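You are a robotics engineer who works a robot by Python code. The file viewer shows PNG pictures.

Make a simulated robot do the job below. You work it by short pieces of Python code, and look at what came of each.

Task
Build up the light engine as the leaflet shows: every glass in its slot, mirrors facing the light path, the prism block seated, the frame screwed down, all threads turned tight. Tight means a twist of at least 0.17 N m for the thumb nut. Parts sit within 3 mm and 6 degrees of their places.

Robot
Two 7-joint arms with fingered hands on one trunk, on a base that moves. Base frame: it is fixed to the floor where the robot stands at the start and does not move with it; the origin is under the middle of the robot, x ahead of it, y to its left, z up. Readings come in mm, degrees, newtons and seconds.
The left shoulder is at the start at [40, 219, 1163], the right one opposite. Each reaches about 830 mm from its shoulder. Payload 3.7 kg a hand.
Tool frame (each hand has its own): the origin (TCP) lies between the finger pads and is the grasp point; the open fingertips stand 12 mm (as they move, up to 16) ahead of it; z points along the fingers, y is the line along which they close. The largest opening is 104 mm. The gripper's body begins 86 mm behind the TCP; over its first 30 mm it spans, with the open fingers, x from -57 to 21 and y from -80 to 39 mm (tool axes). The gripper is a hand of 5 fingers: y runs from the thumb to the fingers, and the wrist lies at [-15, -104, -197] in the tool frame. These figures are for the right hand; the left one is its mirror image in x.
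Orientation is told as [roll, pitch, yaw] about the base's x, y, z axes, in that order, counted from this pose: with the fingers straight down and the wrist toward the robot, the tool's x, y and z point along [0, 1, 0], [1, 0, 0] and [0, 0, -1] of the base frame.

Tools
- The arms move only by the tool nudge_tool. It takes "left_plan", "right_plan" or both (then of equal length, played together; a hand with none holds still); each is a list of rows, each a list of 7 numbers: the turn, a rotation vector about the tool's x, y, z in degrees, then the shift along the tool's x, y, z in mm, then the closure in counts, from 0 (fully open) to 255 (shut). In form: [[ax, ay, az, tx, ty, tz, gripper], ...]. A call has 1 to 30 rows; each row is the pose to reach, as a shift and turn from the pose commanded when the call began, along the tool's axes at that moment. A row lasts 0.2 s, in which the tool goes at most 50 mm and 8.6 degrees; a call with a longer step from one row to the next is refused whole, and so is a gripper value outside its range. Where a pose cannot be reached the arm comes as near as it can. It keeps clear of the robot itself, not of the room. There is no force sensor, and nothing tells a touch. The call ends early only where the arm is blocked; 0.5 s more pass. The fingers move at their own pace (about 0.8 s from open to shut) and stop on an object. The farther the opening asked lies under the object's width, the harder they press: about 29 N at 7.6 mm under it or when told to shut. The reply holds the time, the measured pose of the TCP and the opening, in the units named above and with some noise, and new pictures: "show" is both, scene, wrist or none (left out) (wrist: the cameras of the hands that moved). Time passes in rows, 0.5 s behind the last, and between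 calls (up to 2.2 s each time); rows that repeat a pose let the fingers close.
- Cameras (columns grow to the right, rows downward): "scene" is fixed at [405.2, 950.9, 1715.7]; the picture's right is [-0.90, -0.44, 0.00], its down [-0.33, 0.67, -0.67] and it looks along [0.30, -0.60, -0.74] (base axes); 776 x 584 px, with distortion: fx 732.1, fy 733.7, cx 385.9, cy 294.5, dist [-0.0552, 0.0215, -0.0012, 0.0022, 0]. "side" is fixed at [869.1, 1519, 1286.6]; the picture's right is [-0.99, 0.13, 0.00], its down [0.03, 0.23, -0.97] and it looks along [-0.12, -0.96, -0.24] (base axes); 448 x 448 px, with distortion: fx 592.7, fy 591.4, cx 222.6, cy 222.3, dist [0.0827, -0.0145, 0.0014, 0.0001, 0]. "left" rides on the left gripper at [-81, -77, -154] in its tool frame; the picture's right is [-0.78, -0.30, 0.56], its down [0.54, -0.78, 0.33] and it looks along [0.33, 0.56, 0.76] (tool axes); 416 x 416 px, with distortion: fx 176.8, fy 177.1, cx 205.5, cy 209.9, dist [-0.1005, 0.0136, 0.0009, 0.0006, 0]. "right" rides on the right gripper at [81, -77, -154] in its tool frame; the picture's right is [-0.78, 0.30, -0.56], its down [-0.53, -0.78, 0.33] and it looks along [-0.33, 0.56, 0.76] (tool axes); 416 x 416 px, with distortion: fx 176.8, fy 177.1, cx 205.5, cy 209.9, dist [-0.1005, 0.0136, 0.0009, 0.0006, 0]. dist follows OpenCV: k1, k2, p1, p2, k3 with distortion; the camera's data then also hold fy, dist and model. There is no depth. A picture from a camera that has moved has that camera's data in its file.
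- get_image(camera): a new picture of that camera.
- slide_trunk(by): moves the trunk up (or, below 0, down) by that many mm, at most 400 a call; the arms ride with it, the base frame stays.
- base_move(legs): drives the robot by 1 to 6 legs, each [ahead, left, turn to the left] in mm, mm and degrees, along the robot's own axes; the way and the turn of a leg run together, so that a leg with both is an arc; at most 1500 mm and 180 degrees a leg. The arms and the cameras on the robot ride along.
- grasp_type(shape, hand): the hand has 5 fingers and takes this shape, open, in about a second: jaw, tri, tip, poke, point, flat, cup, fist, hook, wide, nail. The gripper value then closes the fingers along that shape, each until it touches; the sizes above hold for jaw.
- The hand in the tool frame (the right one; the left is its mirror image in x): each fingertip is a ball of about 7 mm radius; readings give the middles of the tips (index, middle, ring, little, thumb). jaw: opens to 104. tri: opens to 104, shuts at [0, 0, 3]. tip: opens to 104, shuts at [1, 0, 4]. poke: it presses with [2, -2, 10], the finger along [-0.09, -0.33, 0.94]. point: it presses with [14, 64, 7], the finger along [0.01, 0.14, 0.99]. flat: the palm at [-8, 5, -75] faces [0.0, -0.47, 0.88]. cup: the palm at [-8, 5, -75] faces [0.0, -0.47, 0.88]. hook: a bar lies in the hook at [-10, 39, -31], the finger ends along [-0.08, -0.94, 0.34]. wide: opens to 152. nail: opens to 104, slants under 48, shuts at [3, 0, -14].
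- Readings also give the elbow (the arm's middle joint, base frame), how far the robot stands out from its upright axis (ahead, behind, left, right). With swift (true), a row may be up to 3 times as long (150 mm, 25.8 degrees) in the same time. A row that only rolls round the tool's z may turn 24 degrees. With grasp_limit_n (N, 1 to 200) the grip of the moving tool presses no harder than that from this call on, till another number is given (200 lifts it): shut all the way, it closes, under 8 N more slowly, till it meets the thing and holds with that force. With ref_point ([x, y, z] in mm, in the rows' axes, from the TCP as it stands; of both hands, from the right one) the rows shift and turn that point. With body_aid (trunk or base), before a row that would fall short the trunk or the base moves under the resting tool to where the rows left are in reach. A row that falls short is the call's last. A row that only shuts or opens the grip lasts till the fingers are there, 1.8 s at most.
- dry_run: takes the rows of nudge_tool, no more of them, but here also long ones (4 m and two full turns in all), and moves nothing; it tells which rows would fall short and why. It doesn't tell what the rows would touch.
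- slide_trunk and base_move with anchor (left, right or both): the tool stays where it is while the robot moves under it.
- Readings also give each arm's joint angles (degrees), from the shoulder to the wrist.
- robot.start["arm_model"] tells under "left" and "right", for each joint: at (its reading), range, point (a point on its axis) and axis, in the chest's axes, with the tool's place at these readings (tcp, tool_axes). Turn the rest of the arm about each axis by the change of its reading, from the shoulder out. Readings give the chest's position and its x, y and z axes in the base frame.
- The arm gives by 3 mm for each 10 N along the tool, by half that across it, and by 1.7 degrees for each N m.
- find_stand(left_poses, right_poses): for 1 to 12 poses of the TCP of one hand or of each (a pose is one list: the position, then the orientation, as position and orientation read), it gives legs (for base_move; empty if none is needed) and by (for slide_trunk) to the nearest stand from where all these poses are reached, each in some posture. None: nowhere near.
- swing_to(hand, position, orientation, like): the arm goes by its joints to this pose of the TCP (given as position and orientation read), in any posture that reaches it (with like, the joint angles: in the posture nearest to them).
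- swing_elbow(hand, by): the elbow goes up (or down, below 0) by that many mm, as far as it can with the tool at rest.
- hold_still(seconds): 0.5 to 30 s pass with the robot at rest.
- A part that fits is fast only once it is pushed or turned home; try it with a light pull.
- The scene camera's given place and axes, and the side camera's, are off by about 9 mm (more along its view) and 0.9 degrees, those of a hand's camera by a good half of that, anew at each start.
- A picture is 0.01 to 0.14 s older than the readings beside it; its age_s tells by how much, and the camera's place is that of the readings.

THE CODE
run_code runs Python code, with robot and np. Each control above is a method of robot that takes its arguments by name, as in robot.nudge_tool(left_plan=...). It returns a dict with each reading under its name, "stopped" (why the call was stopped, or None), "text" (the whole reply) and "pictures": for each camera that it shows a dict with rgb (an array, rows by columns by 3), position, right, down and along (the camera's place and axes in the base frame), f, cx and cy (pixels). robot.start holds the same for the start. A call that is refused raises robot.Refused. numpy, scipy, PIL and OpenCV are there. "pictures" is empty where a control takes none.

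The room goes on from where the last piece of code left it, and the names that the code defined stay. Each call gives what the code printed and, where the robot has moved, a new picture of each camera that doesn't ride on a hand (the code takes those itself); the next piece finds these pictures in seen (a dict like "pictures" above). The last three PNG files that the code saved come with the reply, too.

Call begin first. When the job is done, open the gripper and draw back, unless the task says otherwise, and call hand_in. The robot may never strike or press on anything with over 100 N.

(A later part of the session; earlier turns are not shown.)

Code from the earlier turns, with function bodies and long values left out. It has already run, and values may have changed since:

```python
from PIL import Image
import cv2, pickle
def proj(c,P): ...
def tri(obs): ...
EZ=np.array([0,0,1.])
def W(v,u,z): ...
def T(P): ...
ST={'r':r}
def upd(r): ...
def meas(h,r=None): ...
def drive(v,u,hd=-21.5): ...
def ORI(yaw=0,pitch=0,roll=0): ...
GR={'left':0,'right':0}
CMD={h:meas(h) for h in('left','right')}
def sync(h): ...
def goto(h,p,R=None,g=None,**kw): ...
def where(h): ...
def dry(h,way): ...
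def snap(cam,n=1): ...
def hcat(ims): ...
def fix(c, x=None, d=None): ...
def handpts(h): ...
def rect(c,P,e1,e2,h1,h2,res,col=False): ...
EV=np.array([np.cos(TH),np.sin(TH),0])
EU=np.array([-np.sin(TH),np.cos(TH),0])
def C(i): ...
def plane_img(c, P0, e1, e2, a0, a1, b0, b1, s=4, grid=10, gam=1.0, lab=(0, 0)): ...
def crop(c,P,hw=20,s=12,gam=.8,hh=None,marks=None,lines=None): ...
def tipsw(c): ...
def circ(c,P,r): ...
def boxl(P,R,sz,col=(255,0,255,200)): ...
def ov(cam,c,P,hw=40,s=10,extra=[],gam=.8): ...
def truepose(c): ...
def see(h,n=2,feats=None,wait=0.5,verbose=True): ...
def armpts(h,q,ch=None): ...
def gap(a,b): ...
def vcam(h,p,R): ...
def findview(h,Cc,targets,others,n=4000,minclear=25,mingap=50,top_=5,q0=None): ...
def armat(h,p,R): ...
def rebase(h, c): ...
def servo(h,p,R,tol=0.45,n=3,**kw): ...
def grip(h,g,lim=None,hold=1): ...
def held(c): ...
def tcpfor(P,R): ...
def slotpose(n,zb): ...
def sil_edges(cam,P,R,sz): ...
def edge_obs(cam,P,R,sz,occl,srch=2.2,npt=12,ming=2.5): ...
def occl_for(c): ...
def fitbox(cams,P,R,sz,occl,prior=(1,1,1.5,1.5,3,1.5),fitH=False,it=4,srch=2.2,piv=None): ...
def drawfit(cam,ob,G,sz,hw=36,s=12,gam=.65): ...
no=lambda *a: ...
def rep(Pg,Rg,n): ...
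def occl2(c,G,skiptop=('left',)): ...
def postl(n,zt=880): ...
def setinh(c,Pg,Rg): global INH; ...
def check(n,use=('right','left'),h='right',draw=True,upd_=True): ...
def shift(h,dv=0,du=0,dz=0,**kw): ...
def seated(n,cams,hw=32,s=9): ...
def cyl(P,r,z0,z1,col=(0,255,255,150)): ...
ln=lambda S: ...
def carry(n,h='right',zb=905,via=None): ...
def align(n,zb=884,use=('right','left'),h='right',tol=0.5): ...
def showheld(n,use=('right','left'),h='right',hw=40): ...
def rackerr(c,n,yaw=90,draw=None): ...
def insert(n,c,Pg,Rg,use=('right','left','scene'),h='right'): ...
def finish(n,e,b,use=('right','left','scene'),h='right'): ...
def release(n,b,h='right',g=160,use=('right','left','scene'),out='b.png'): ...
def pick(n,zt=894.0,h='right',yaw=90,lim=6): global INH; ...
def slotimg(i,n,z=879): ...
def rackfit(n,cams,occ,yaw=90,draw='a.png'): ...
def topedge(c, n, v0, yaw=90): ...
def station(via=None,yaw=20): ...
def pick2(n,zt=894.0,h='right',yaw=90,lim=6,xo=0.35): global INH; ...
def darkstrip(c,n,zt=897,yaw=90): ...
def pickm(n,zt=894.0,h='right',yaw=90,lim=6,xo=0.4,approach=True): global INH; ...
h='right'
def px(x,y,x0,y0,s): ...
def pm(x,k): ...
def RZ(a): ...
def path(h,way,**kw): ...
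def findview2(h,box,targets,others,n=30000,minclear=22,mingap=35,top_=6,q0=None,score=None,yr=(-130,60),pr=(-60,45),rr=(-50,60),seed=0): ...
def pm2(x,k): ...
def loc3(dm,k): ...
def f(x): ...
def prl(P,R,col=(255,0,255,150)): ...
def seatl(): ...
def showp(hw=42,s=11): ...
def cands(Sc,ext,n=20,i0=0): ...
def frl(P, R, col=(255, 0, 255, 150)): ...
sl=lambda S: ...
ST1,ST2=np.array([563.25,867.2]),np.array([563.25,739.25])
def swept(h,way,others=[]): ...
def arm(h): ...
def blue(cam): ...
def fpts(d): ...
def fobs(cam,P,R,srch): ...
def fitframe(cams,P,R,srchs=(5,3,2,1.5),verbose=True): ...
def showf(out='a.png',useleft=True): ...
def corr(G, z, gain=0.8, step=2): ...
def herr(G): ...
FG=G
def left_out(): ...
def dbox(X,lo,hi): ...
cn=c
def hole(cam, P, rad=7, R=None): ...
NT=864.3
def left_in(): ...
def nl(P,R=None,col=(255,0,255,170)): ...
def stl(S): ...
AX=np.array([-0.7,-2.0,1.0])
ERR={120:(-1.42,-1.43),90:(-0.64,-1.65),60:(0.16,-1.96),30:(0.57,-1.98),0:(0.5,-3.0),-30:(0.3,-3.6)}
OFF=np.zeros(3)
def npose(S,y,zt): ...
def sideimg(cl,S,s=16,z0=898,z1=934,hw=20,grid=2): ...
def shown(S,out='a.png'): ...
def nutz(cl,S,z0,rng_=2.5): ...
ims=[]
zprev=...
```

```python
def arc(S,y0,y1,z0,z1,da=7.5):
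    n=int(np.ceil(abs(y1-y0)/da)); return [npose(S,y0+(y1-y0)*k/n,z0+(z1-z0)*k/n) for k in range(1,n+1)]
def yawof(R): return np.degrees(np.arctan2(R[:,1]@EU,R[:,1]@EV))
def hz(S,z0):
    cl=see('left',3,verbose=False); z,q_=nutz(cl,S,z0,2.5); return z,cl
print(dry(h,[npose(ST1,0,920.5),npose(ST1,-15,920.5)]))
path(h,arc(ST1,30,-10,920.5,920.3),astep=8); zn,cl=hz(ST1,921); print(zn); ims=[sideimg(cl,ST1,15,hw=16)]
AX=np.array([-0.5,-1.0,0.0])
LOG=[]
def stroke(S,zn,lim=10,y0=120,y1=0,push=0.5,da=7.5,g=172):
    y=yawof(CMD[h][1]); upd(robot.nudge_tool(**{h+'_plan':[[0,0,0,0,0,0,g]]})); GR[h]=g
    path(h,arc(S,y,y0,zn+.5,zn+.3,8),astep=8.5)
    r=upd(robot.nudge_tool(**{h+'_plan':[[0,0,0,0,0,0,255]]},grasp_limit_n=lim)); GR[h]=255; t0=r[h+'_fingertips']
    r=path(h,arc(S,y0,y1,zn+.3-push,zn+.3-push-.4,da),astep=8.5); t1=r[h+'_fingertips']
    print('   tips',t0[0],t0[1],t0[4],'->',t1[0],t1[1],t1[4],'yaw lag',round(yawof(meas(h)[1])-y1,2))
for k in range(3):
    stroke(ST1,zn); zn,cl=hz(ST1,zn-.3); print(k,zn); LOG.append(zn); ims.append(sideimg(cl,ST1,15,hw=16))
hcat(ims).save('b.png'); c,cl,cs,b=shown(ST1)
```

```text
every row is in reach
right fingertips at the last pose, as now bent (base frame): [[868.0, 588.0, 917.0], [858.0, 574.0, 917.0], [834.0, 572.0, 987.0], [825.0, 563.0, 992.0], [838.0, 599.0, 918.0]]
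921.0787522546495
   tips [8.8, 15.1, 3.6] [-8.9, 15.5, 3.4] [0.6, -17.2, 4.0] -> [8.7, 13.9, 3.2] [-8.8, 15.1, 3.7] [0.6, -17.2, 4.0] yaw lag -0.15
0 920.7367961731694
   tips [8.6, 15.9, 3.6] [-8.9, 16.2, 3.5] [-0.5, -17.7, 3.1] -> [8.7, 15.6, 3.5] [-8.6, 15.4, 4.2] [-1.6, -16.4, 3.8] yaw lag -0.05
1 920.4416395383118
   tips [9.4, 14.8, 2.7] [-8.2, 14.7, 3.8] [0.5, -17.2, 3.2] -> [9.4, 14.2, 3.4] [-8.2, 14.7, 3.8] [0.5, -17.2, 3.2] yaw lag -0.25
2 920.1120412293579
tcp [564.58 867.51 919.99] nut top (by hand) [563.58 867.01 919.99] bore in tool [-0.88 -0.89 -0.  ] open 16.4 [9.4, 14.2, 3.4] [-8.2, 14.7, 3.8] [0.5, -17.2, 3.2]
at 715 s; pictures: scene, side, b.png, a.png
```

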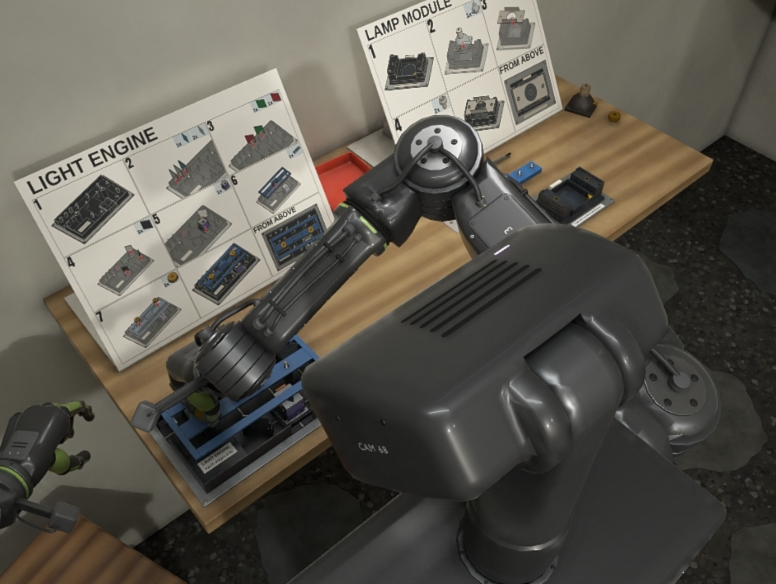

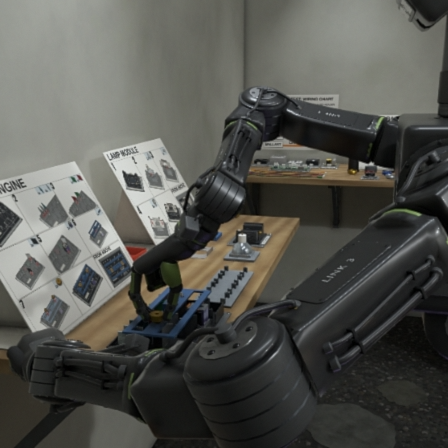

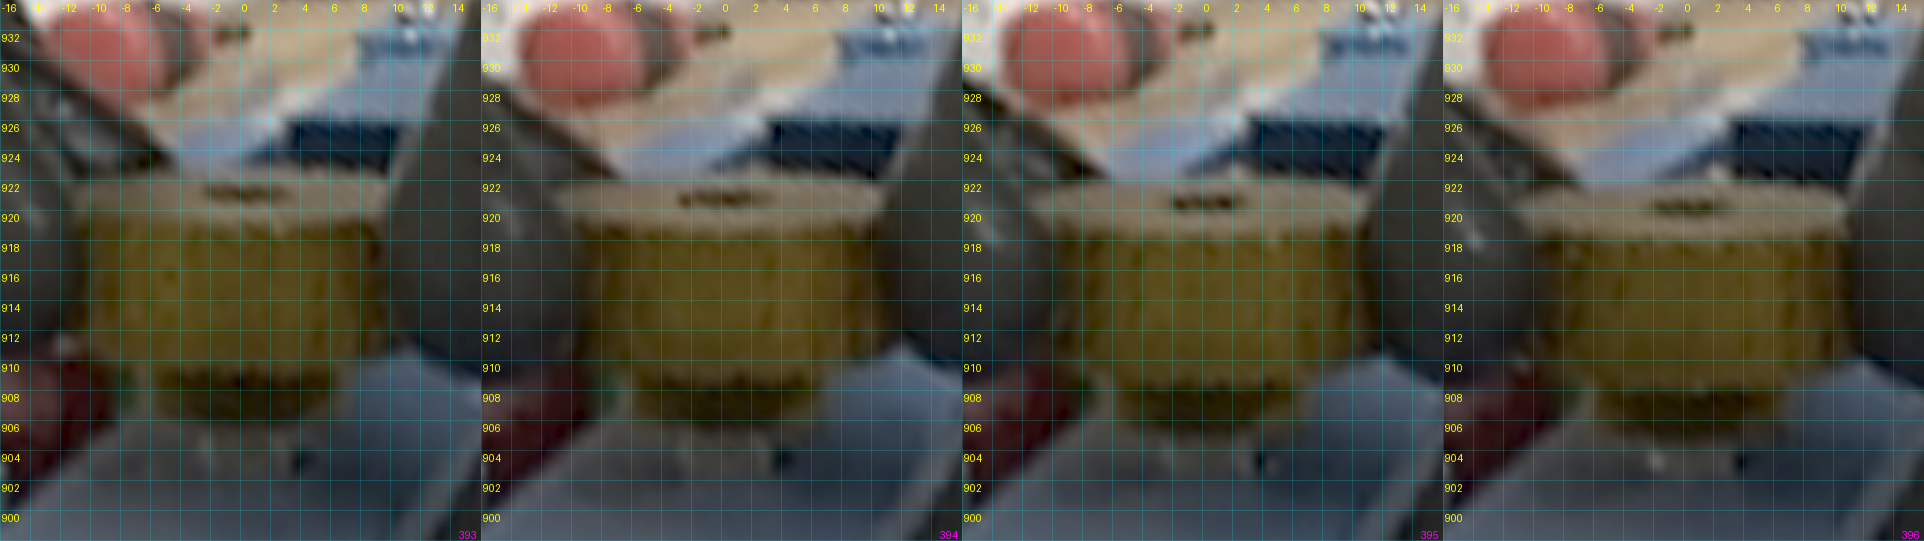

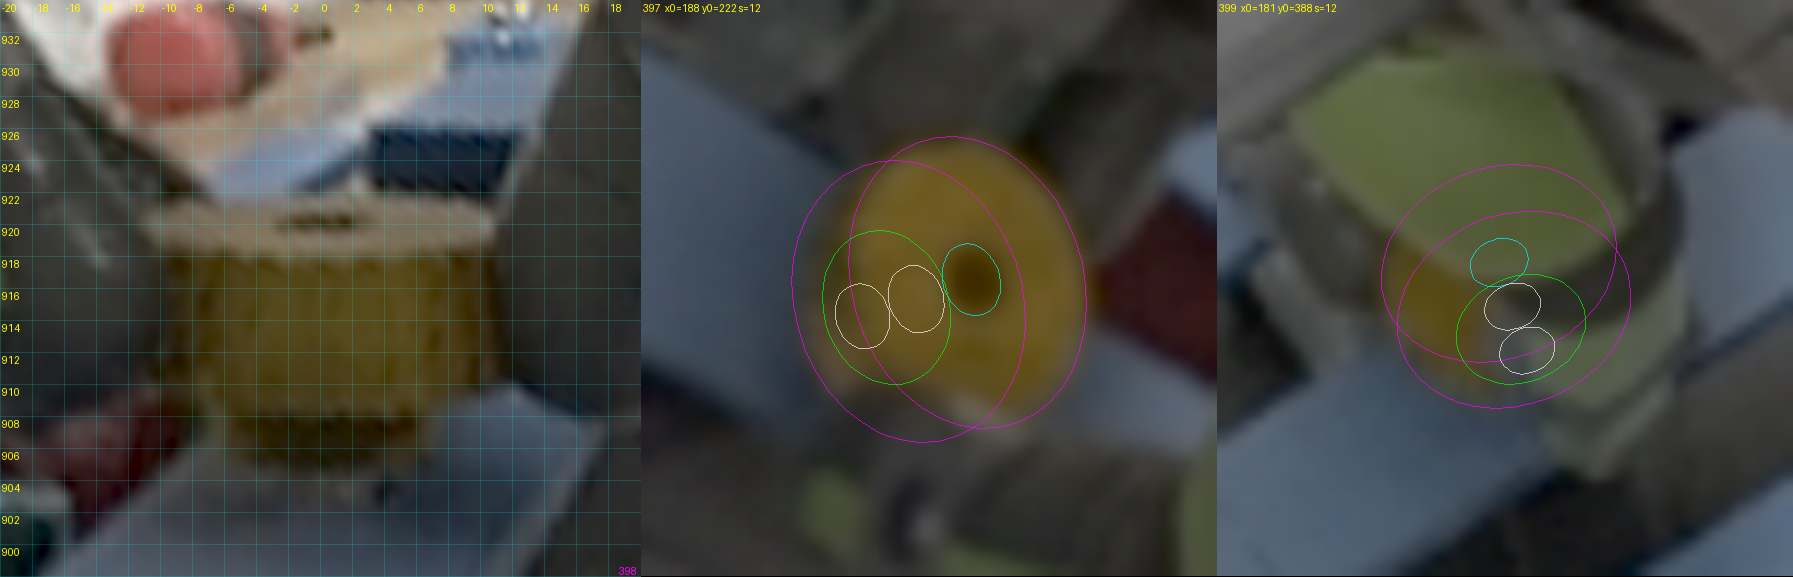

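```python
ims=[]
for k in range(12):
    z0=zn; stroke(ST1,zn); zn,cl=hz(ST1,zn-.3); print(k,round(zn,2),round(z0-zn,2),'chest',ST['r']['chest position'][2]); LOG.append(zn); ims.append(sideimg(cl,ST1,15,hw=16))
    if z0-zn<0.17: break
hcat(ims[-4:]).save('b.png'); c,cl,cs,b=shown(ST1); where(h)
```

```text
tips [8.8, 15.0, 4.1] [-9.0, 15.5, 3.1] [0.4, -15.4, 3.1] -> [8.8, 15.0, 4.1] [-9.0, 15.5, 3.1] [0.4, -15.4, 3.1] yaw lag -0.05
0 919.77 0.34 chest 1162.8
   tips [9.2, 13.8, 4.2] [-8.9, 14.5, 4.3] [-0.3, -16.6, 2.9] -> [9.2, 13.8, 4.2] [-8.9, 14.5, 4.3] [-0.3, -16.6, 2.9] yaw lag -0.15
1 919.44 0.33 chest 1161.7
   tips [9.1, 15.0, 4.1] [-9.8, 15.3, 5.1] [0.1, -18.1, 2.6] -> [9.1, 15.0, 4.1] [-9.8, 15.3, 5.1] [-0.4, -16.8, 2.8] yaw lag -0.15
2 919.1 0.33 chest 1162.3
   tips [8.4, 13.8, 3.7] [-8.3, 16.2, 4.1] [0.3, -18.0, 2.7] -> [8.6, 14.5, 3.8] [-8.3, 16.2, 4.1] [-0.1, -16.3, 3.0] yaw lag 0.15
3 918.8 0.3 chest 1170.2
   tips [8.7, 14.2, 4.0] [-8.5, 15.2, 4.2] [0.4, -16.6, 1.2] -> [8.7, 14.2, 4.0] [-8.5, 15.2, 4.2] [2.0, -16.6, 1.5] yaw lag -0.25
4 918.45 0.36 chest 1170.7
   tips [9.2, 14.3, 4.0] [-8.9, 15.7, 4.2] [0.1, -16.2, 2.7] -> [9.2, 14.3, 4.0] [-8.9, 15.7, 4.2] [0.1, -16.2, 2.7] yaw lag -0.35
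5 918.12 0.33 chest 1167.8
   tips [9.7, 14.4, 5.1] [-9.4, 15.0, 3.4] [-0.1, -18.3, 2.4] -> [10.8, 13.7, 5.2] [-9.4, 15.0, 3.4] [-1.9, -17.0, 2.4] yaw lag 0.05
6 917.8 0.32 chest 1164.2
   tips [9.2, 14.2, 3.9] [-8.1, 15.6, 4.9] [0.0, -17.6, 3.7] -> [8.6, 13.8, 4.1] [-9.0, 14.5, 4.4] [0.0, -17.6, 3.7] yaw lag -0.05
7 917.52 0.28 chest 1173.1
   tips [8.8, 14.2, 4.4] [-9.0, 17.0, 4.8] [0.7, -17.0, 2.4] -> [9.4, 13.7, 4.6] [-9.0, 17.0, 4.8] [-0.8, -17.1, 3.1] yaw lag 0.35
8 917.24 0.28 chest 1174.4
   tips [9.0, 15.9, 3.7] [-8.7, 17.3, 3.5] [1.7, -17.3, 2.8] -> [8.7, 13.2, 3.3] [-8.7, 17.3, 3.5] [1.6, -16.2, 3.2] yaw lag 0.35
9 917.18 0.06 chest 1177.4
tcp [563.76 870.18 917.1 ] nut top (by hand) [562.77 869.67 917.09] bore in tool [-3.66 -0.43 -0.02] open 19.4 [8.7, 13.2, 3.3] [-8.7, 17.3, 3.5] [1.6, -16.2, 3.2]
right T [562.49 873.51 916.4 ] ori [0.3  0.   0.35] open 19.4 err [-1.26  2.11 -0.24] [0.3  0.   0.35] q [101.5, 8.8, -113.8, 105.1, 56.5, -71.9, 106.9] elb [ 444.  582. 1233.]
at 821 s; pictures: scene, side, b.png, a.png
```

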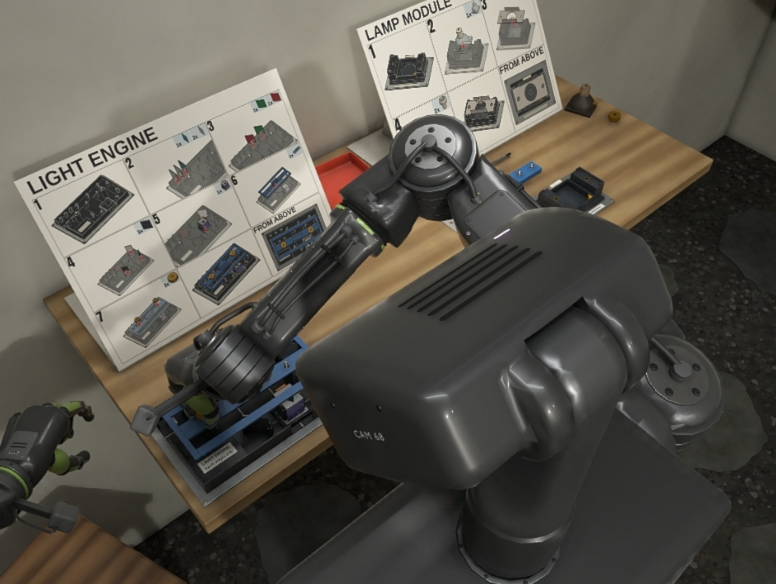

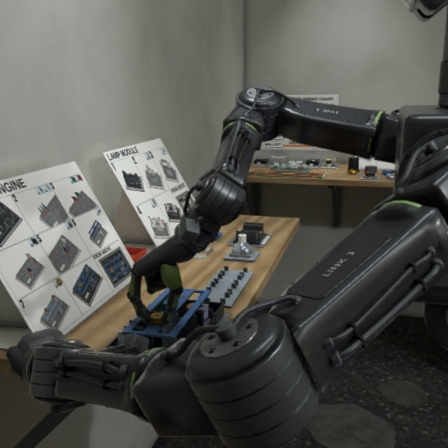

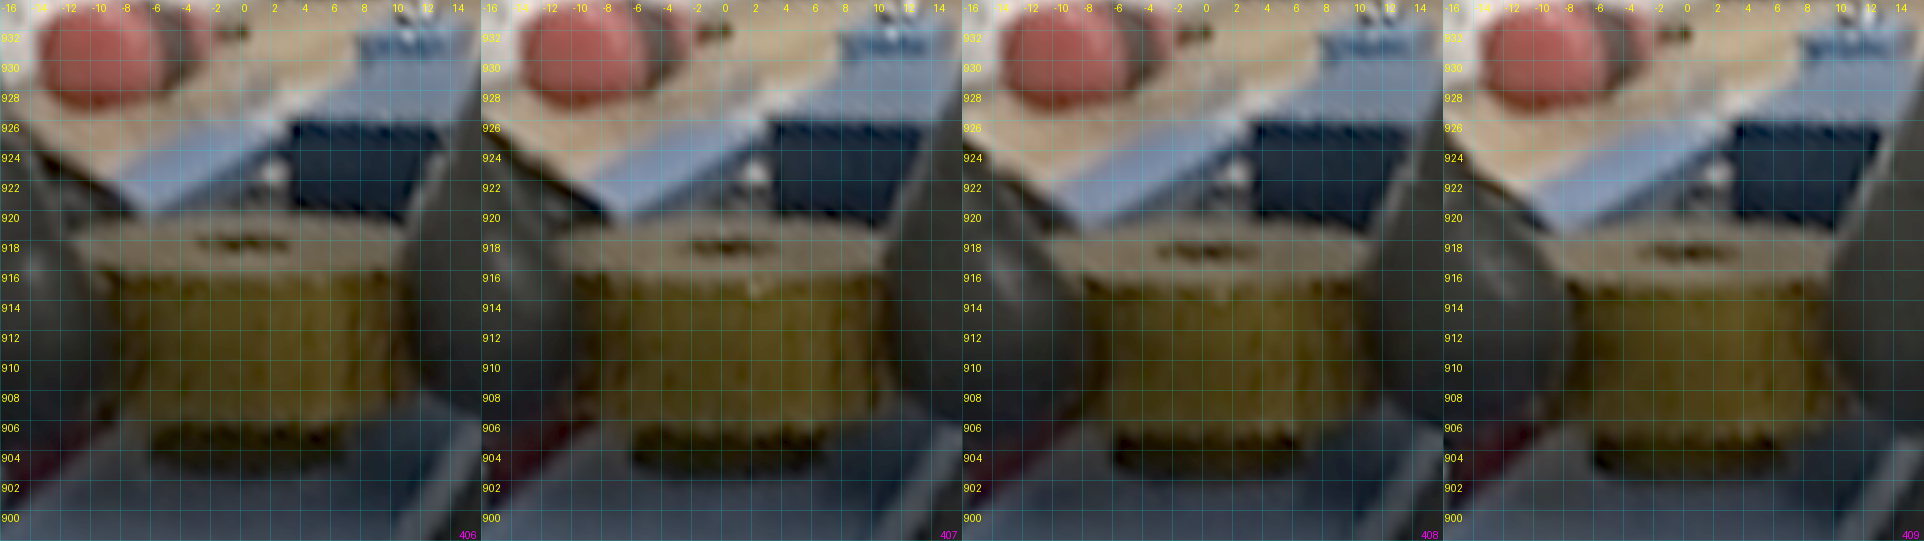

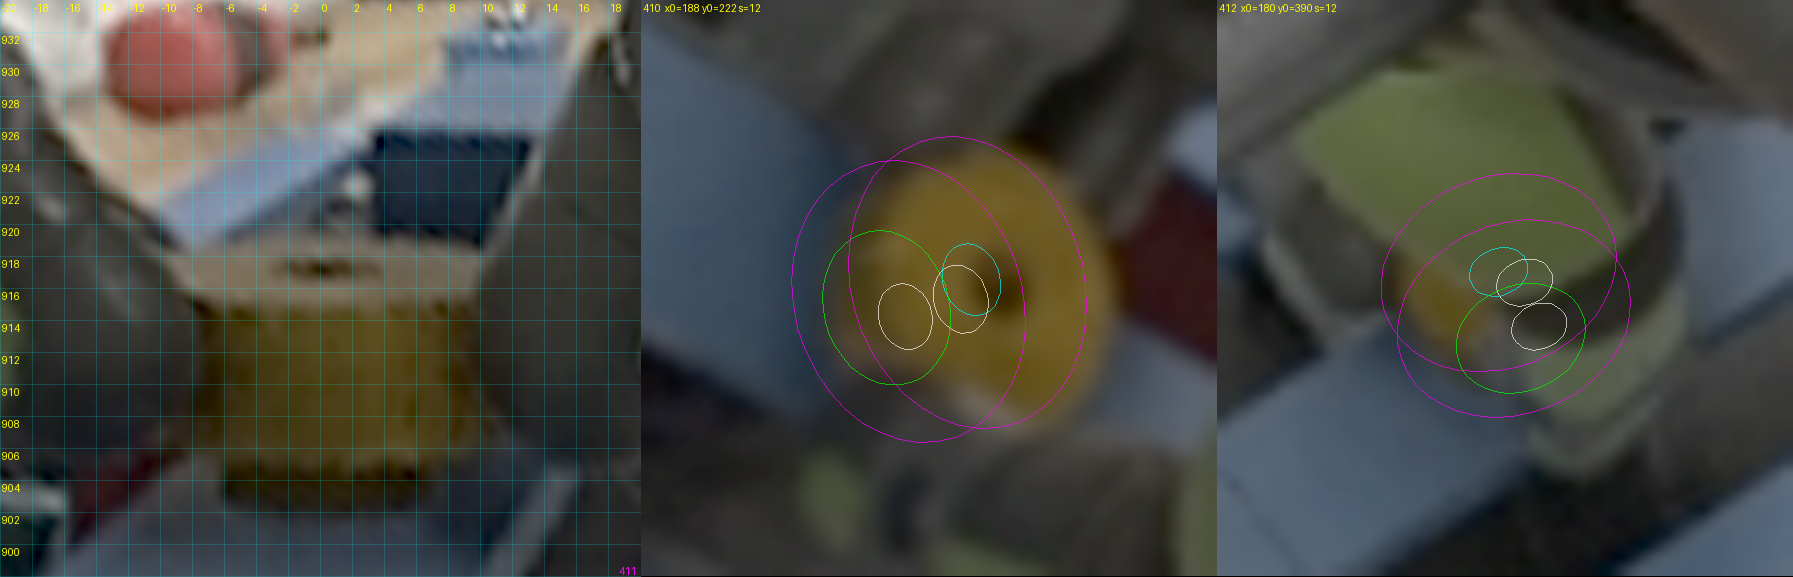

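```python
def yawm(n=4):
    ys=[];yr=[]
    for k in range(n):
        c=see(h,2,verbose=False); ys.append(yawof(c['true'][1])); yr.append(yawof(meas(h)[1]))
    return np.round(ys,2),np.round(yr,2),T(c['true'][0])
print('loaded',*yawm())
grip(h,172,None,1)
print('free  ',*yawm())
print('cmd',T(CMD[h][0]),yawof(CMD[h][1]))
```

```text
loaded [0.31 0.3  0.31 0.26] [0.35 0.35 0.35 0.15] [563.85 869.88 917.39]
grip 172 35.0 [9.0, 24.0, 4.0] [-0.4, -25.1, 3.2]
free   [0.13 0.12 0.12 0.12] [0.15 0.15 0.15 0.15] [564.24 867.2  916.44]
cmd [563.75 871.4  916.64] 6.031927648797735e-16
at 826 s; pictures: scene, side
```

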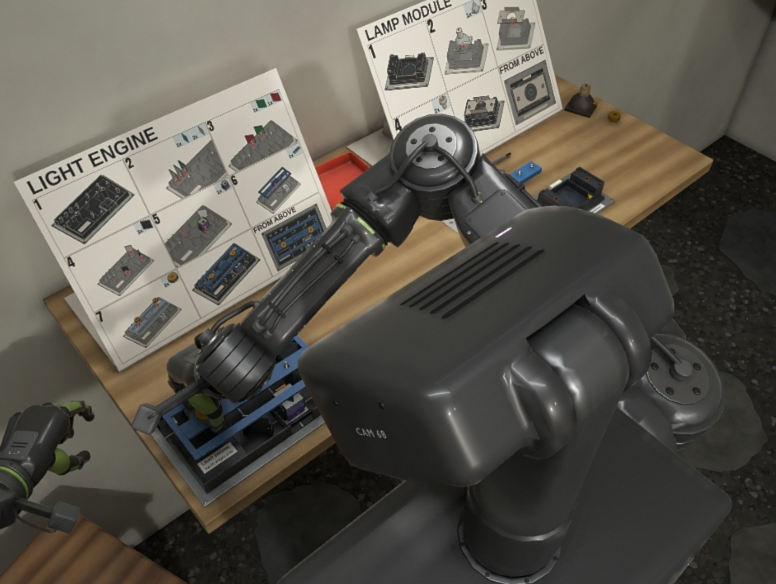

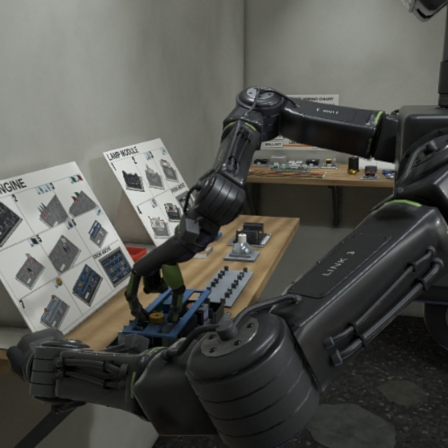

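```python
def knurl(cl,S,z):
    # unrolled front of the knurled band, as seen from the left camera
    d=T(cl['position'])[:2]-S; a0=np.arctan2(d[1],d[0]); a=a0+np.radians(np.arange(-60,60.1,.5)); zs=np.linspace(z-1.5,z-7.5,24)
    X=np.array([[W(S[0]+12.6*np.cos(t),S[1]+12.6*np.sin(t),zz) for t in a] for zz in zs]); p=proj(cl,X.reshape(-1,3)).reshape(len(zs),len(a),2).astype(np.float32)
    return cv2.remap(cl['rgb'],p[...,0],p[...,1],cv2.INTER_CUBIC)
def tighten(S,zn,lim,y0=35,y1=-5,da=5,base=None):
    y=yawof(CMD[h][1]); path(h,arc(S,y,y0+8,zn,zn,8)+[npose(S,y0,zn)],astep=8.5)
    c=see(h,2,verbose=False); e=T(c['true'][0]+c['true'][1]@AX)-np.r_[S,zn]; print('centre error',e)
    if np.abs(e).max()>0.7: OFF[:]-=e; goto(h,*npose(S,y0,zn))
    if lim: grip(h,255,lim,1)
    out=[]; ims=[]
    for y in np.arange(y0,y1-.1,-da):
        r=goto(h,*npose(S,y,zn)); yr=yawof(meas(h)[1]); c=see(h,2,wait=0,verbose=False); cl=see('left',2,wait=0,verbose=False)
        out.append((y,yr-y,yawof(c['true'][1])-y,*(T(c['true'][0]+c['true'][1]@AX)-np.r_[S,zn]))); ims.append(knurl(cl,S,zn))
        if lim: print(np.round(out[-1],2),r[h+'_fingertips'][0],r[h+'_fingertips'][1],r[h+'_fingertips'][4])
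    out=np.array(out); a=np.vstack(ims).astype(float); a=np.clip(a*2.2,0,255).astype(np.uint8)
    Image.fromarray(a).resize((a.shape[1]*4,a.shape[0]*4),Image.BICUBIC).save('b.png')
    if base is not None: print('twist N m',np.round((out[:,2]-base[:,2])/1.7,2),np.round((out[:,1]-base[:,1])/1.7,2))
    return out
B1=tighten(ST1,zn,0); print(B1.round(2))
T1=tighten(ST1,zn,20,base=B1)
print('loaded',*yawm(2)); grip(h,172,None,1); print('free  ',*yawm(2)); zn,cl=hz(ST1,zn); print(zn)
```

```text
centre error [ 0.3  -0.58  0.3 ]
[[35.    0.05 -0.01  0.27 -0.43  0.27]
 [30.   -0.15 -0.13 -0.55 -0.13 -0.17]
 [25.    0.15  0.14  0.29  0.1   0.74]
 [20.   -0.05 -0.02 -0.01  0.14  0.4 ]
 [15.    0.25  0.26  0.02  0.54  0.35]
 [10.    0.15  0.14 -0.94  0.51  0.21]
 [ 5.   -0.05 -0.07  0.17  0.43  0.61]
 [ 0.    0.15  0.09  0.54  0.45 -0.05]
 [-5.   -0.05 -0.15 -0.17  0.52  0.26]]
centre error [-0.27 -0.16 -0.32]
grip 255 16.4 [9.3, 14.8, 3.5] [-0.1, -15.5, 4.1]
[35.   -0.05 -0.06 -0.26 -0.3  -0.17] [9.2, 14.2, 4.0] [-9.5, 14.6, 4.3] [0.5, -16.3, 3.6]
[30.    0.15  0.25 -0.24  0.55 -0.41] [7.9, 13.6, 3.2] [-9.5, 14.6, 4.3] [-0.6, -16.1, 2.7]
[25.    0.25  0.25 -0.77  0.73 -0.17] [7.9, 13.6, 3.2] [-8.8, 15.2, 4.0] [-1.4, -16.3, 2.0]
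[20.    0.35  0.3  -1.29  1.13  0.53] [7.9, 13.6, 3.2] [-8.8, 15.2, 4.0] [-2.6, -16.0, 2.5]
[15.    0.15  0.24 -1.04  1.03  0.14] [8.5, 12.5, 3.2] [-8.8, 15.2, 4.0] [-4.2, -16.0, 1.9]
[10.    0.25  0.33 -0.85  0.43  0.15] [9.3, 14.3, 4.0] [-8.8, 15.2, 4.0] [-1.9, -16.3, 2.1]
[ 5.    0.55  0.59 -0.77  0.52  0.1 ] [9.3, 14.3, 4.0] [-8.8, 15.2, 4.0] [-1.9, -16.3, 2.1]
[ 0.    0.55  0.58 -0.53  0.42 -0.32] [9.3, 14.3, 4.0] [-8.8, 15.2, 4.0] [-2.0, -15.8, 2.4]
[-5.    0.25  0.19 -0.64  0.81  0.42] [9.3, 14.3, 4.0] [-8.8, 15.2, 4.0] [-0.8, -16.5, 3.0]
twist N m [-0.03  0.22  0.07  0.19 -0.01  0.11  0.38  0.29  0.2 ] [-0.06  0.18  0.06  0.24 -0.06  0.06  0.35  0.24  0.18]
loaded [-4.76 -4.75] [-4.75 -4.75] [563.49 868.04 917.48]
grip 172 36.6 [9.5, 24.8, 3.8] [0.6, -25.7, 2.6]
free   [-5.19 -5.19] [-5.15 -5.15] [563.33 867.62 917.4 ]
917.2450373937934
at 847 s; pictures: scene, side, b.png
```

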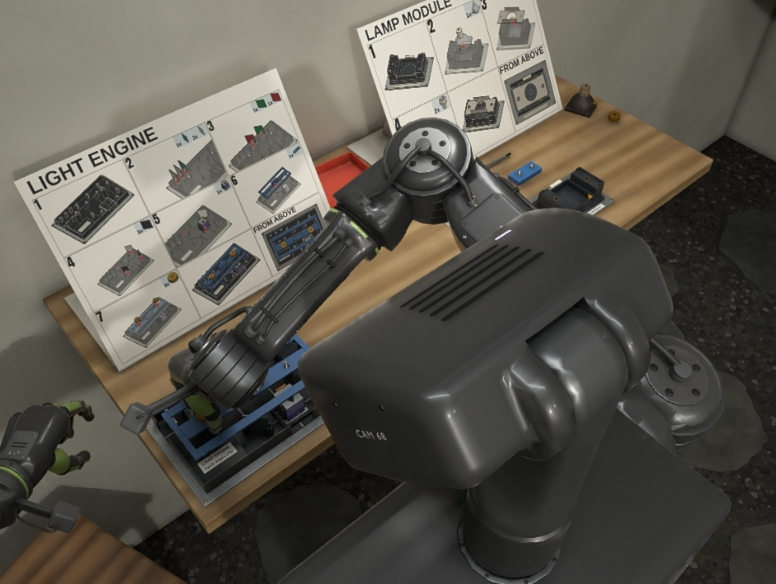

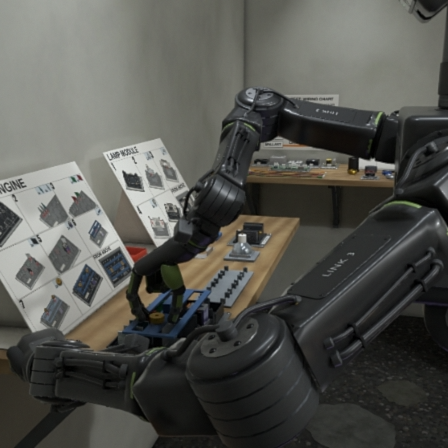

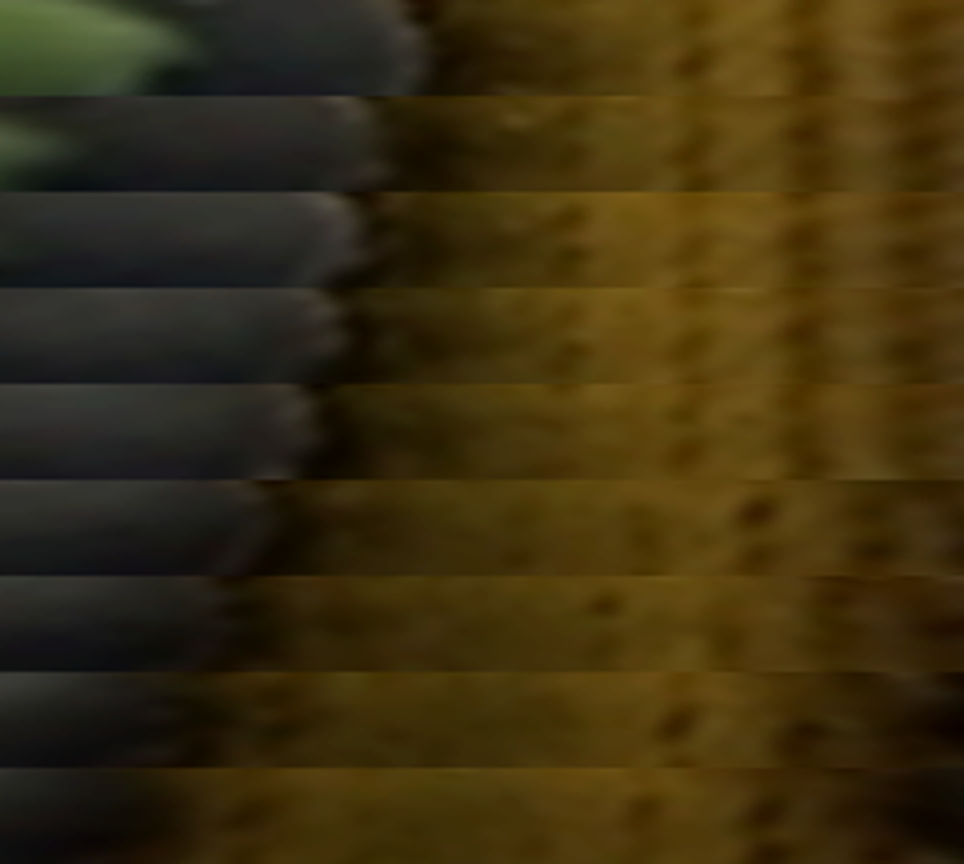

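```python
T2=tighten(ST1,917.2,20,base=B1)
print('loaded',*yawm(2)); grip(h,172,None,1); print('free  ',*yawm(2)); zn,cl=hz(ST1,917.2); print(zn)
```

```text
centre error [-0.59  0.04 -0.06]
grip 255 19.8 [9.4, 15.2, 5.2] [0.3, -16.9, 1.5]
[35.   -0.05 -0.01 -0.39 -0.28 -0.29] [8.3, 14.6, 3.1] [-9.5, 16.0, 3.0] [-0.2, -15.2, 2.0]
[30.   -0.05  0.   -0.44  0.42 -0.38] [9.2, 14.8, 5.4] [-8.2, 15.7, 3.2] [-0.8, -16.7, 2.9]
[25.   -0.05 -0.02 -1.07  1.01 -0.18] [8.5, 12.6, 2.7] [-9.0, 16.3, 2.5] [-1.4, -16.2, 1.9]
[20.    0.25  0.25 -1.28  1.54  0.1 ] [8.5, 12.6, 2.7] [-9.7, 16.8, 4.8] [-4.6, -16.0, 1.2]
[15.    0.75  0.69 -1.35  1.68 -0.23] [8.5, 12.6, 2.7] [-9.2, 16.5, 4.7] [-1.4, -15.6, 2.3]
[10.    0.85  0.8  -1.65  3.06 -0.02] [9.0, 11.4, 2.9] [-9.2, 16.5, 4.7] [1.1, -14.9, 1.9]
[ 5.    0.45  0.5  -1.16  4.82 -0.35] [7.5, 10.2, 2.0] [-9.2, 16.5, 4.7] [4.5, -12.3, 1.6]
[ 0.    0.75  0.77 -1.31  5.59 -0.07] [7.5, 10.2, 2.0] [-11.1, 17.9, 4.2] [3.2, -12.6, 2.4]
[-5.    0.55  0.53 -0.91  6.1   0.21] [7.5, 10.2, 2.0] [-7.3, 18.0, 5.1] [2.9, -12.8, 1.4]
twist N m [-0.    0.08 -0.1   0.16  0.25  0.39  0.33  0.4   0.4 ] [-0.06  0.06 -0.12  0.18  0.29  0.41  0.29  0.35  0.35]
loaded [-4.53 -4.53] [-4.45 -4.55] [563.33 873.76 917.36]
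grip 172 32.5 [7.6, 24.3, 3.7] [0.2, -25.4, 2.7]
free   [-5.06 -5.06] [-5.05 -5.05] [563.8  867.98 917.48]
917.1522537450263
at 860 s; pictures: scene, side, b.png
```

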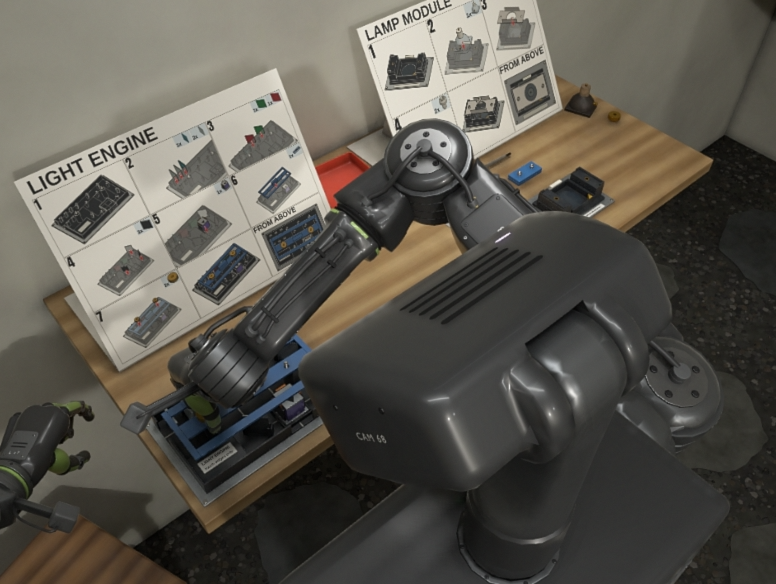

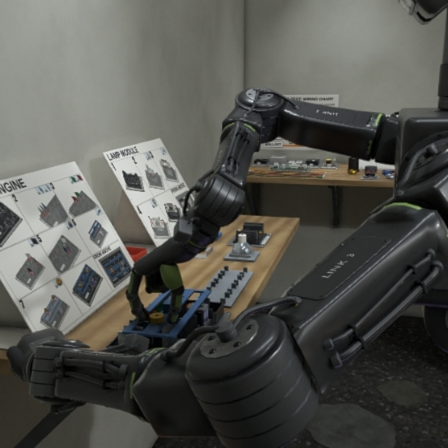

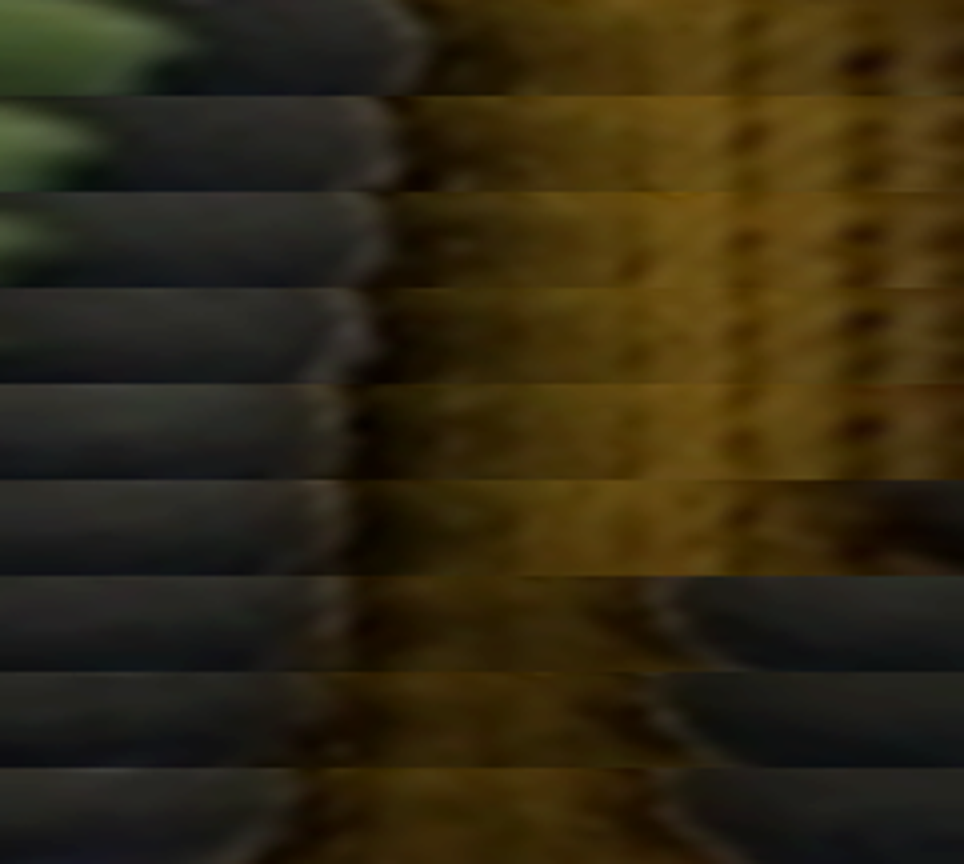

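```python
grip(h,160,None,1); shift(h,0,0,30,step=6); path(h,[(W(563,860,985),ORI(10)),(W(550,700,1010),ORI(35))],step=25)
c=see(h,3,verbose=False); cs=fix(snap('scene',3)); cl=see('left',3,wait=0,verbose=False); G,ob=fitframe([c,cs,cl],*FG,srchs=(3,2,1.5))
hcat([crop(cl,W(563,850,905),60,8,.6),crop(cs,W(563,820,900),80,6,.7)]).save('a.png')
path(h,[(W(545,610,1020),ORI(35))],step=25)
def left_out():
    R0=CMD['left'][1]; way=[(CMD['left'][0]+W(-10,40,0),R0),(W(640,1060,1000),R0),(W(500,1100,1040),ORI(0))]
    sw=swept('left',way,[arm('right')]); print(sw,dry('left',way)[:30]); assert min(sw)>15
    path('left',way,step=30); where('left')
left_out()
drive(85,80,-22.35); sync('left'); sync('right'); where('left'); where(h)
```

```text
grip 160 36.1 [7.5, 26.1, 4.3] [0.0, -27.2, 2.7]
frame [562.49 803.49 899.18] rot [-0.59 -0.19 -0.35] holes [562.88 867.48 898.53] [562.1  739.49 899.83] n [167, 154, 130] res 0.2
(np.float64(40.8), np.float64(328.9)) every row is in reach
left fin
left T [ 501.97 1098.29 1040.2 ] ori [ 0.   -0.2   0.05] open 35.7 err [ 1.97 -1.71  0.2 ] [ 0.   -0.2   0.05] q [105.6, 75.6, -92.0, 134.8, 69.6, -77.9, 61.8] elb [ 232. 1358. 1202.]
robot at [78.93 68.89  0.  ] -23.0
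left T [ 487.04  332.26 1040.6 ] ori [-0.   -0.2  -0.45] open 35.7 err [0. 0. 0.] [0. 0. 0.] q [105.6, 75.6, -91.9, 135.0, 69.6, -78.0, 61.9] elb [ 221.  591. 1201.]
right T [ 527.51 -157.22 1017.4 ] ori [ 0.2  -0.2  34.55] open 36.1 err [0. 0. 0.] [0. 0. 0.] q [117.9, 67.9, -114.4, 119.8, 88.7, -50.7, 18.5] elb [ 243. -435. 1230.]
at 876 s; pictures: scene, side, a.png
```

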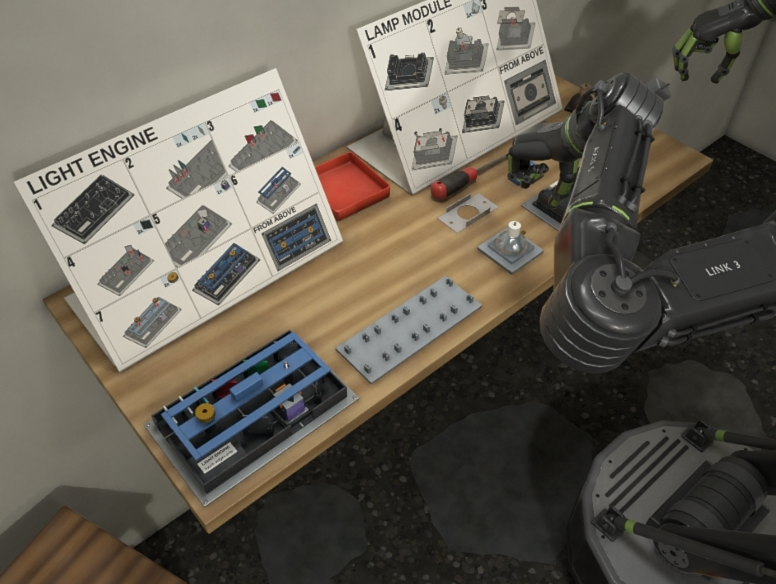

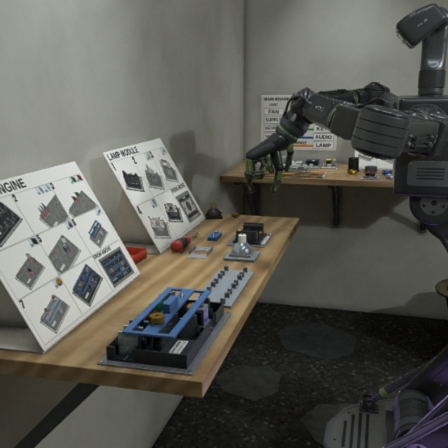

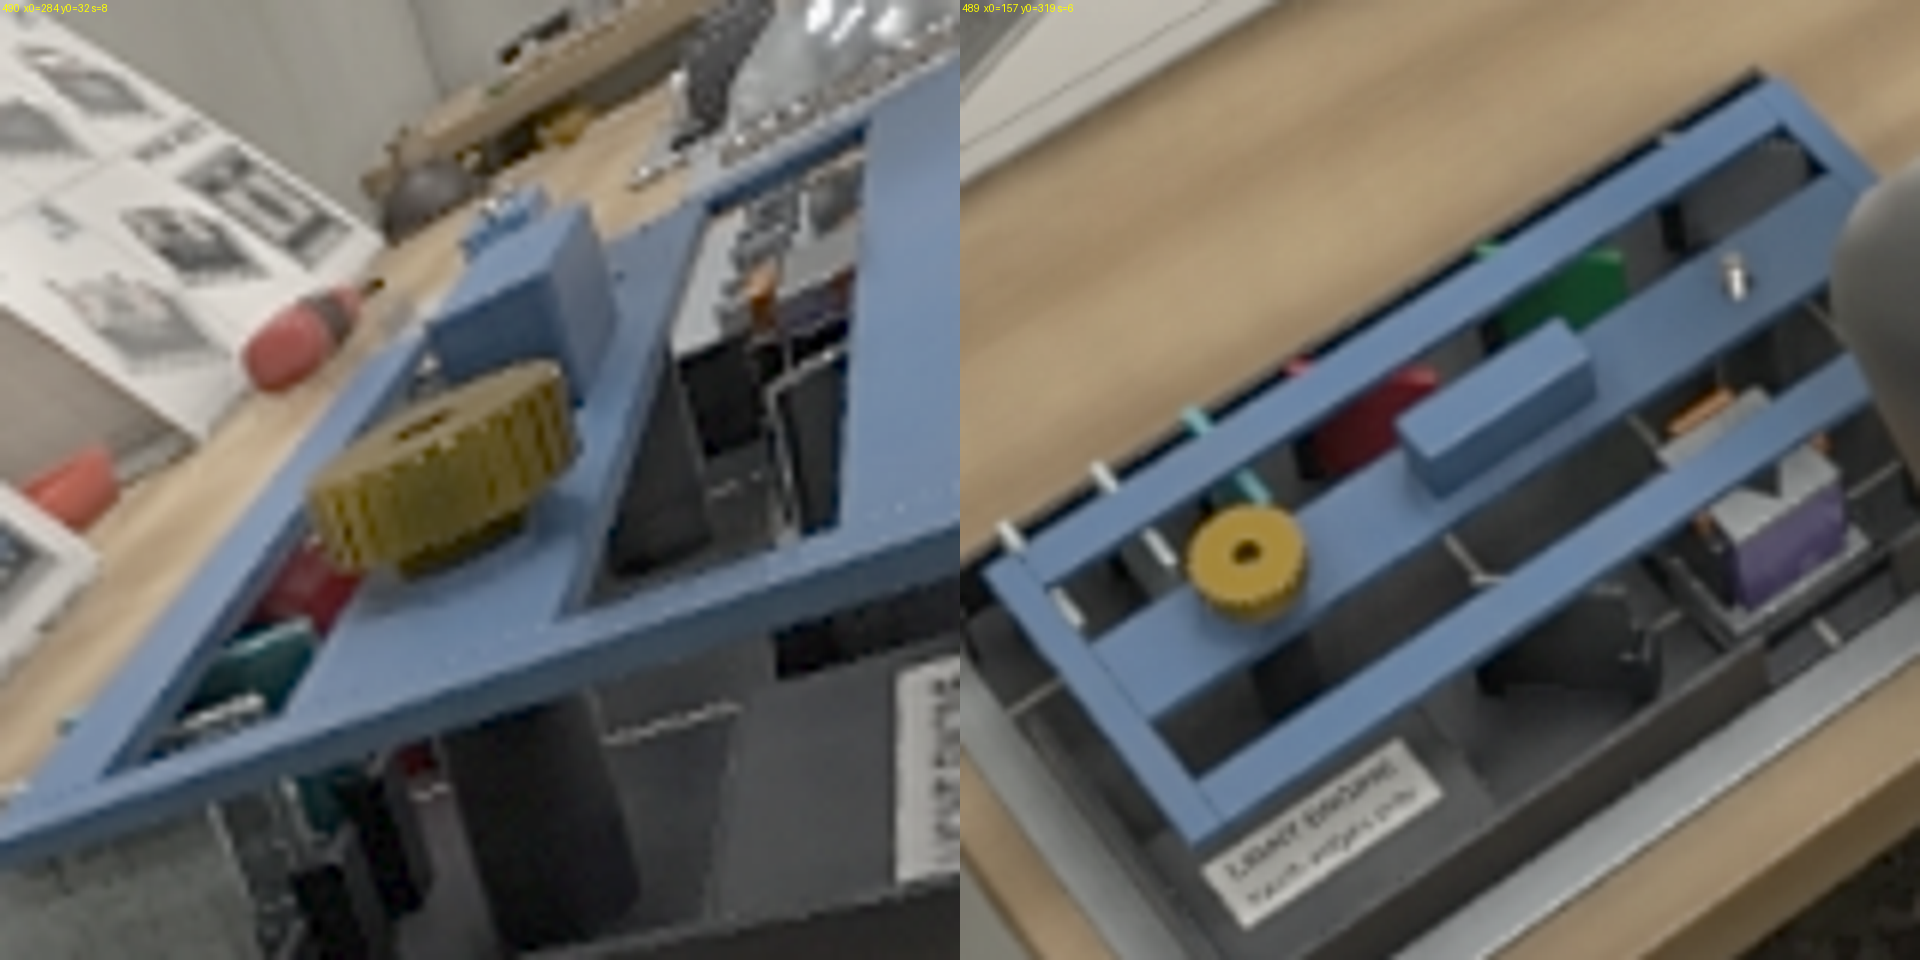

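```python
lt=tri([(cn,np.array([558,140])/2.2),(C(273),np.array([1463-956,802])/2.3)]); print(T(lt[0]),lt[1])
LP=T(lt[0])
def lampgap(y,z=864):
    c_,r_=handpts('right'); ex=np.array([(9,27,4),(-9,27,4),(9,42,-25),(-9,42,-25),(-27,35,-40),(-42,30,-50),(9,50,-55),(-27,45,-65),(-45,35,-75)]); c_=np.vstack([c_,ex]); r_=np.r_[r_,[8,8,11,11,11,11,13,13,13]]
    X=T(W(671,-153,z)+c_@ORI(y).T); sp=np.array([(LP[0],LP[1],858,38),(LP[0],LP[1],875,28),(LP[0],LP[1],LP[2]-8,15)])
    return (np.linalg.norm(X[:,None]-sp[None,:,:3],axis=2)-sp[None,:,3]-r_[:,None]).min()
print([(y,round(lampgap(y))) for y in range(-60,140,15)])
print(dry(h,[(W(640,-153,1000),ORI(0)),(W(671,-153,960),ORI(-45)),(W(671,-153,864),ORI(-45))]))
```

```text
[ 740.87 -137.89  903.39] [[0.1, 1.0], [0.1, -0.6]]
[(-60, 13), (-45, 6), (-30, 1), (-15, -4), (0, -7), (15, -9), (30, -7), (45, -2), (60, 2), (75, 3), (90, 7), (105, 9), (120, 13), (135, 13)]
every row is in reach
right fingertips at the last pose, as now bent (base frame): [[579.0, -418.0, 862.0], [565.0, -425.0, 862.0], [536.0, -400.0, 922.0], [526.0, -403.0, 928.0], [552.0, -372.0, 863.0]]
at 876 s; pictures: scene, side
```

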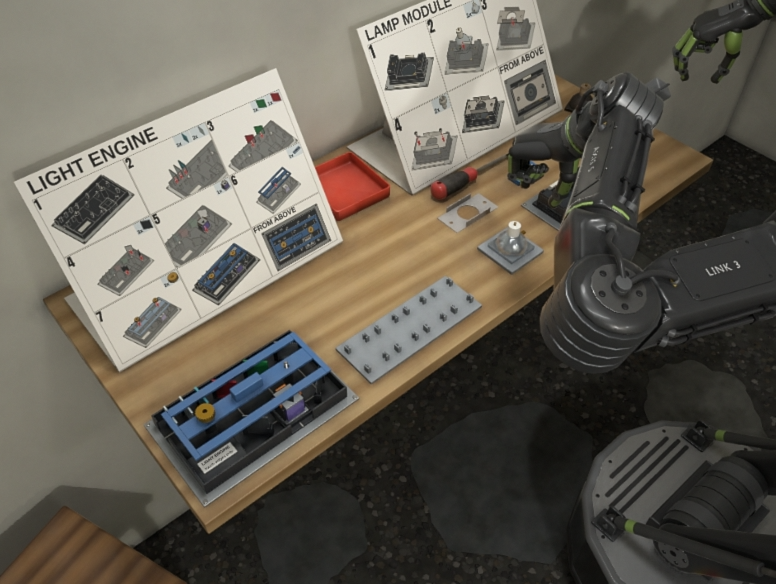

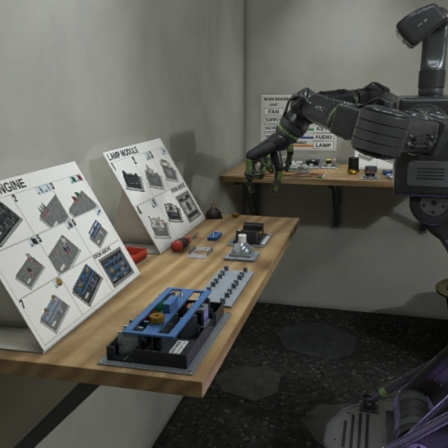

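```python
way=[(W(640,-153,1000),ORI(0)),(W(671,-153,960),ORI(-60))]
t=dry(h,way+[(W(671,-153,864),ORI(-60))]); print(t); assert t.startswith('every')
print(swept(h,way,[arm('left')]))
path(h,way,step=25); goto(h,W(671,-153,886),step=10)
upd(robot.hold_still(seconds=.5)); c=C(snap(h,3)['id']); where(h); print(c['tips'])
Pn=hole(c,W(671,-153,NT+.7)); print(T(Pn),'rel tcp',T(Pn-c['tcp'][0]))
ov(c,c,Pn,70,7,nl(Pn)).save('a.png')
```

```text
every row is in reach
right fingertips at the last pose, as now bent (base frame): [[573.0, -422.0, 862.0], [558.0, -425.0, 862.0], [536.0, -393.0, 922.0], [525.0, -394.0, 928.0], [558.0, -370.0, 863.0]]
(np.float64(31.0), np.float64(282.5))
right T [ 671.42 -154.06  887.5 ] ori [ -0.2    0.1  -59.85] open 36.1 err [ 0.42 -1.06  1.5 ] [-0.01  0.22  0.15] q [96.9, 24.2, -118.4, 78.3, 67.3, -82.2, 119.1] elb [ 413. -262. 1200.]
[[7.5, 26.1, 4.3], [-8.2, 27.6, 3.9], [-25.1, -7.1, -55.8], [-35.2, -8.1, -62.2], [0.0, -27.2, 2.7]]
[ 669.93 -150.72  865.  ] rel tcp [ -1.49   3.33 -22.5 ]
at 882 s; pictures: scene, side, a.png
```

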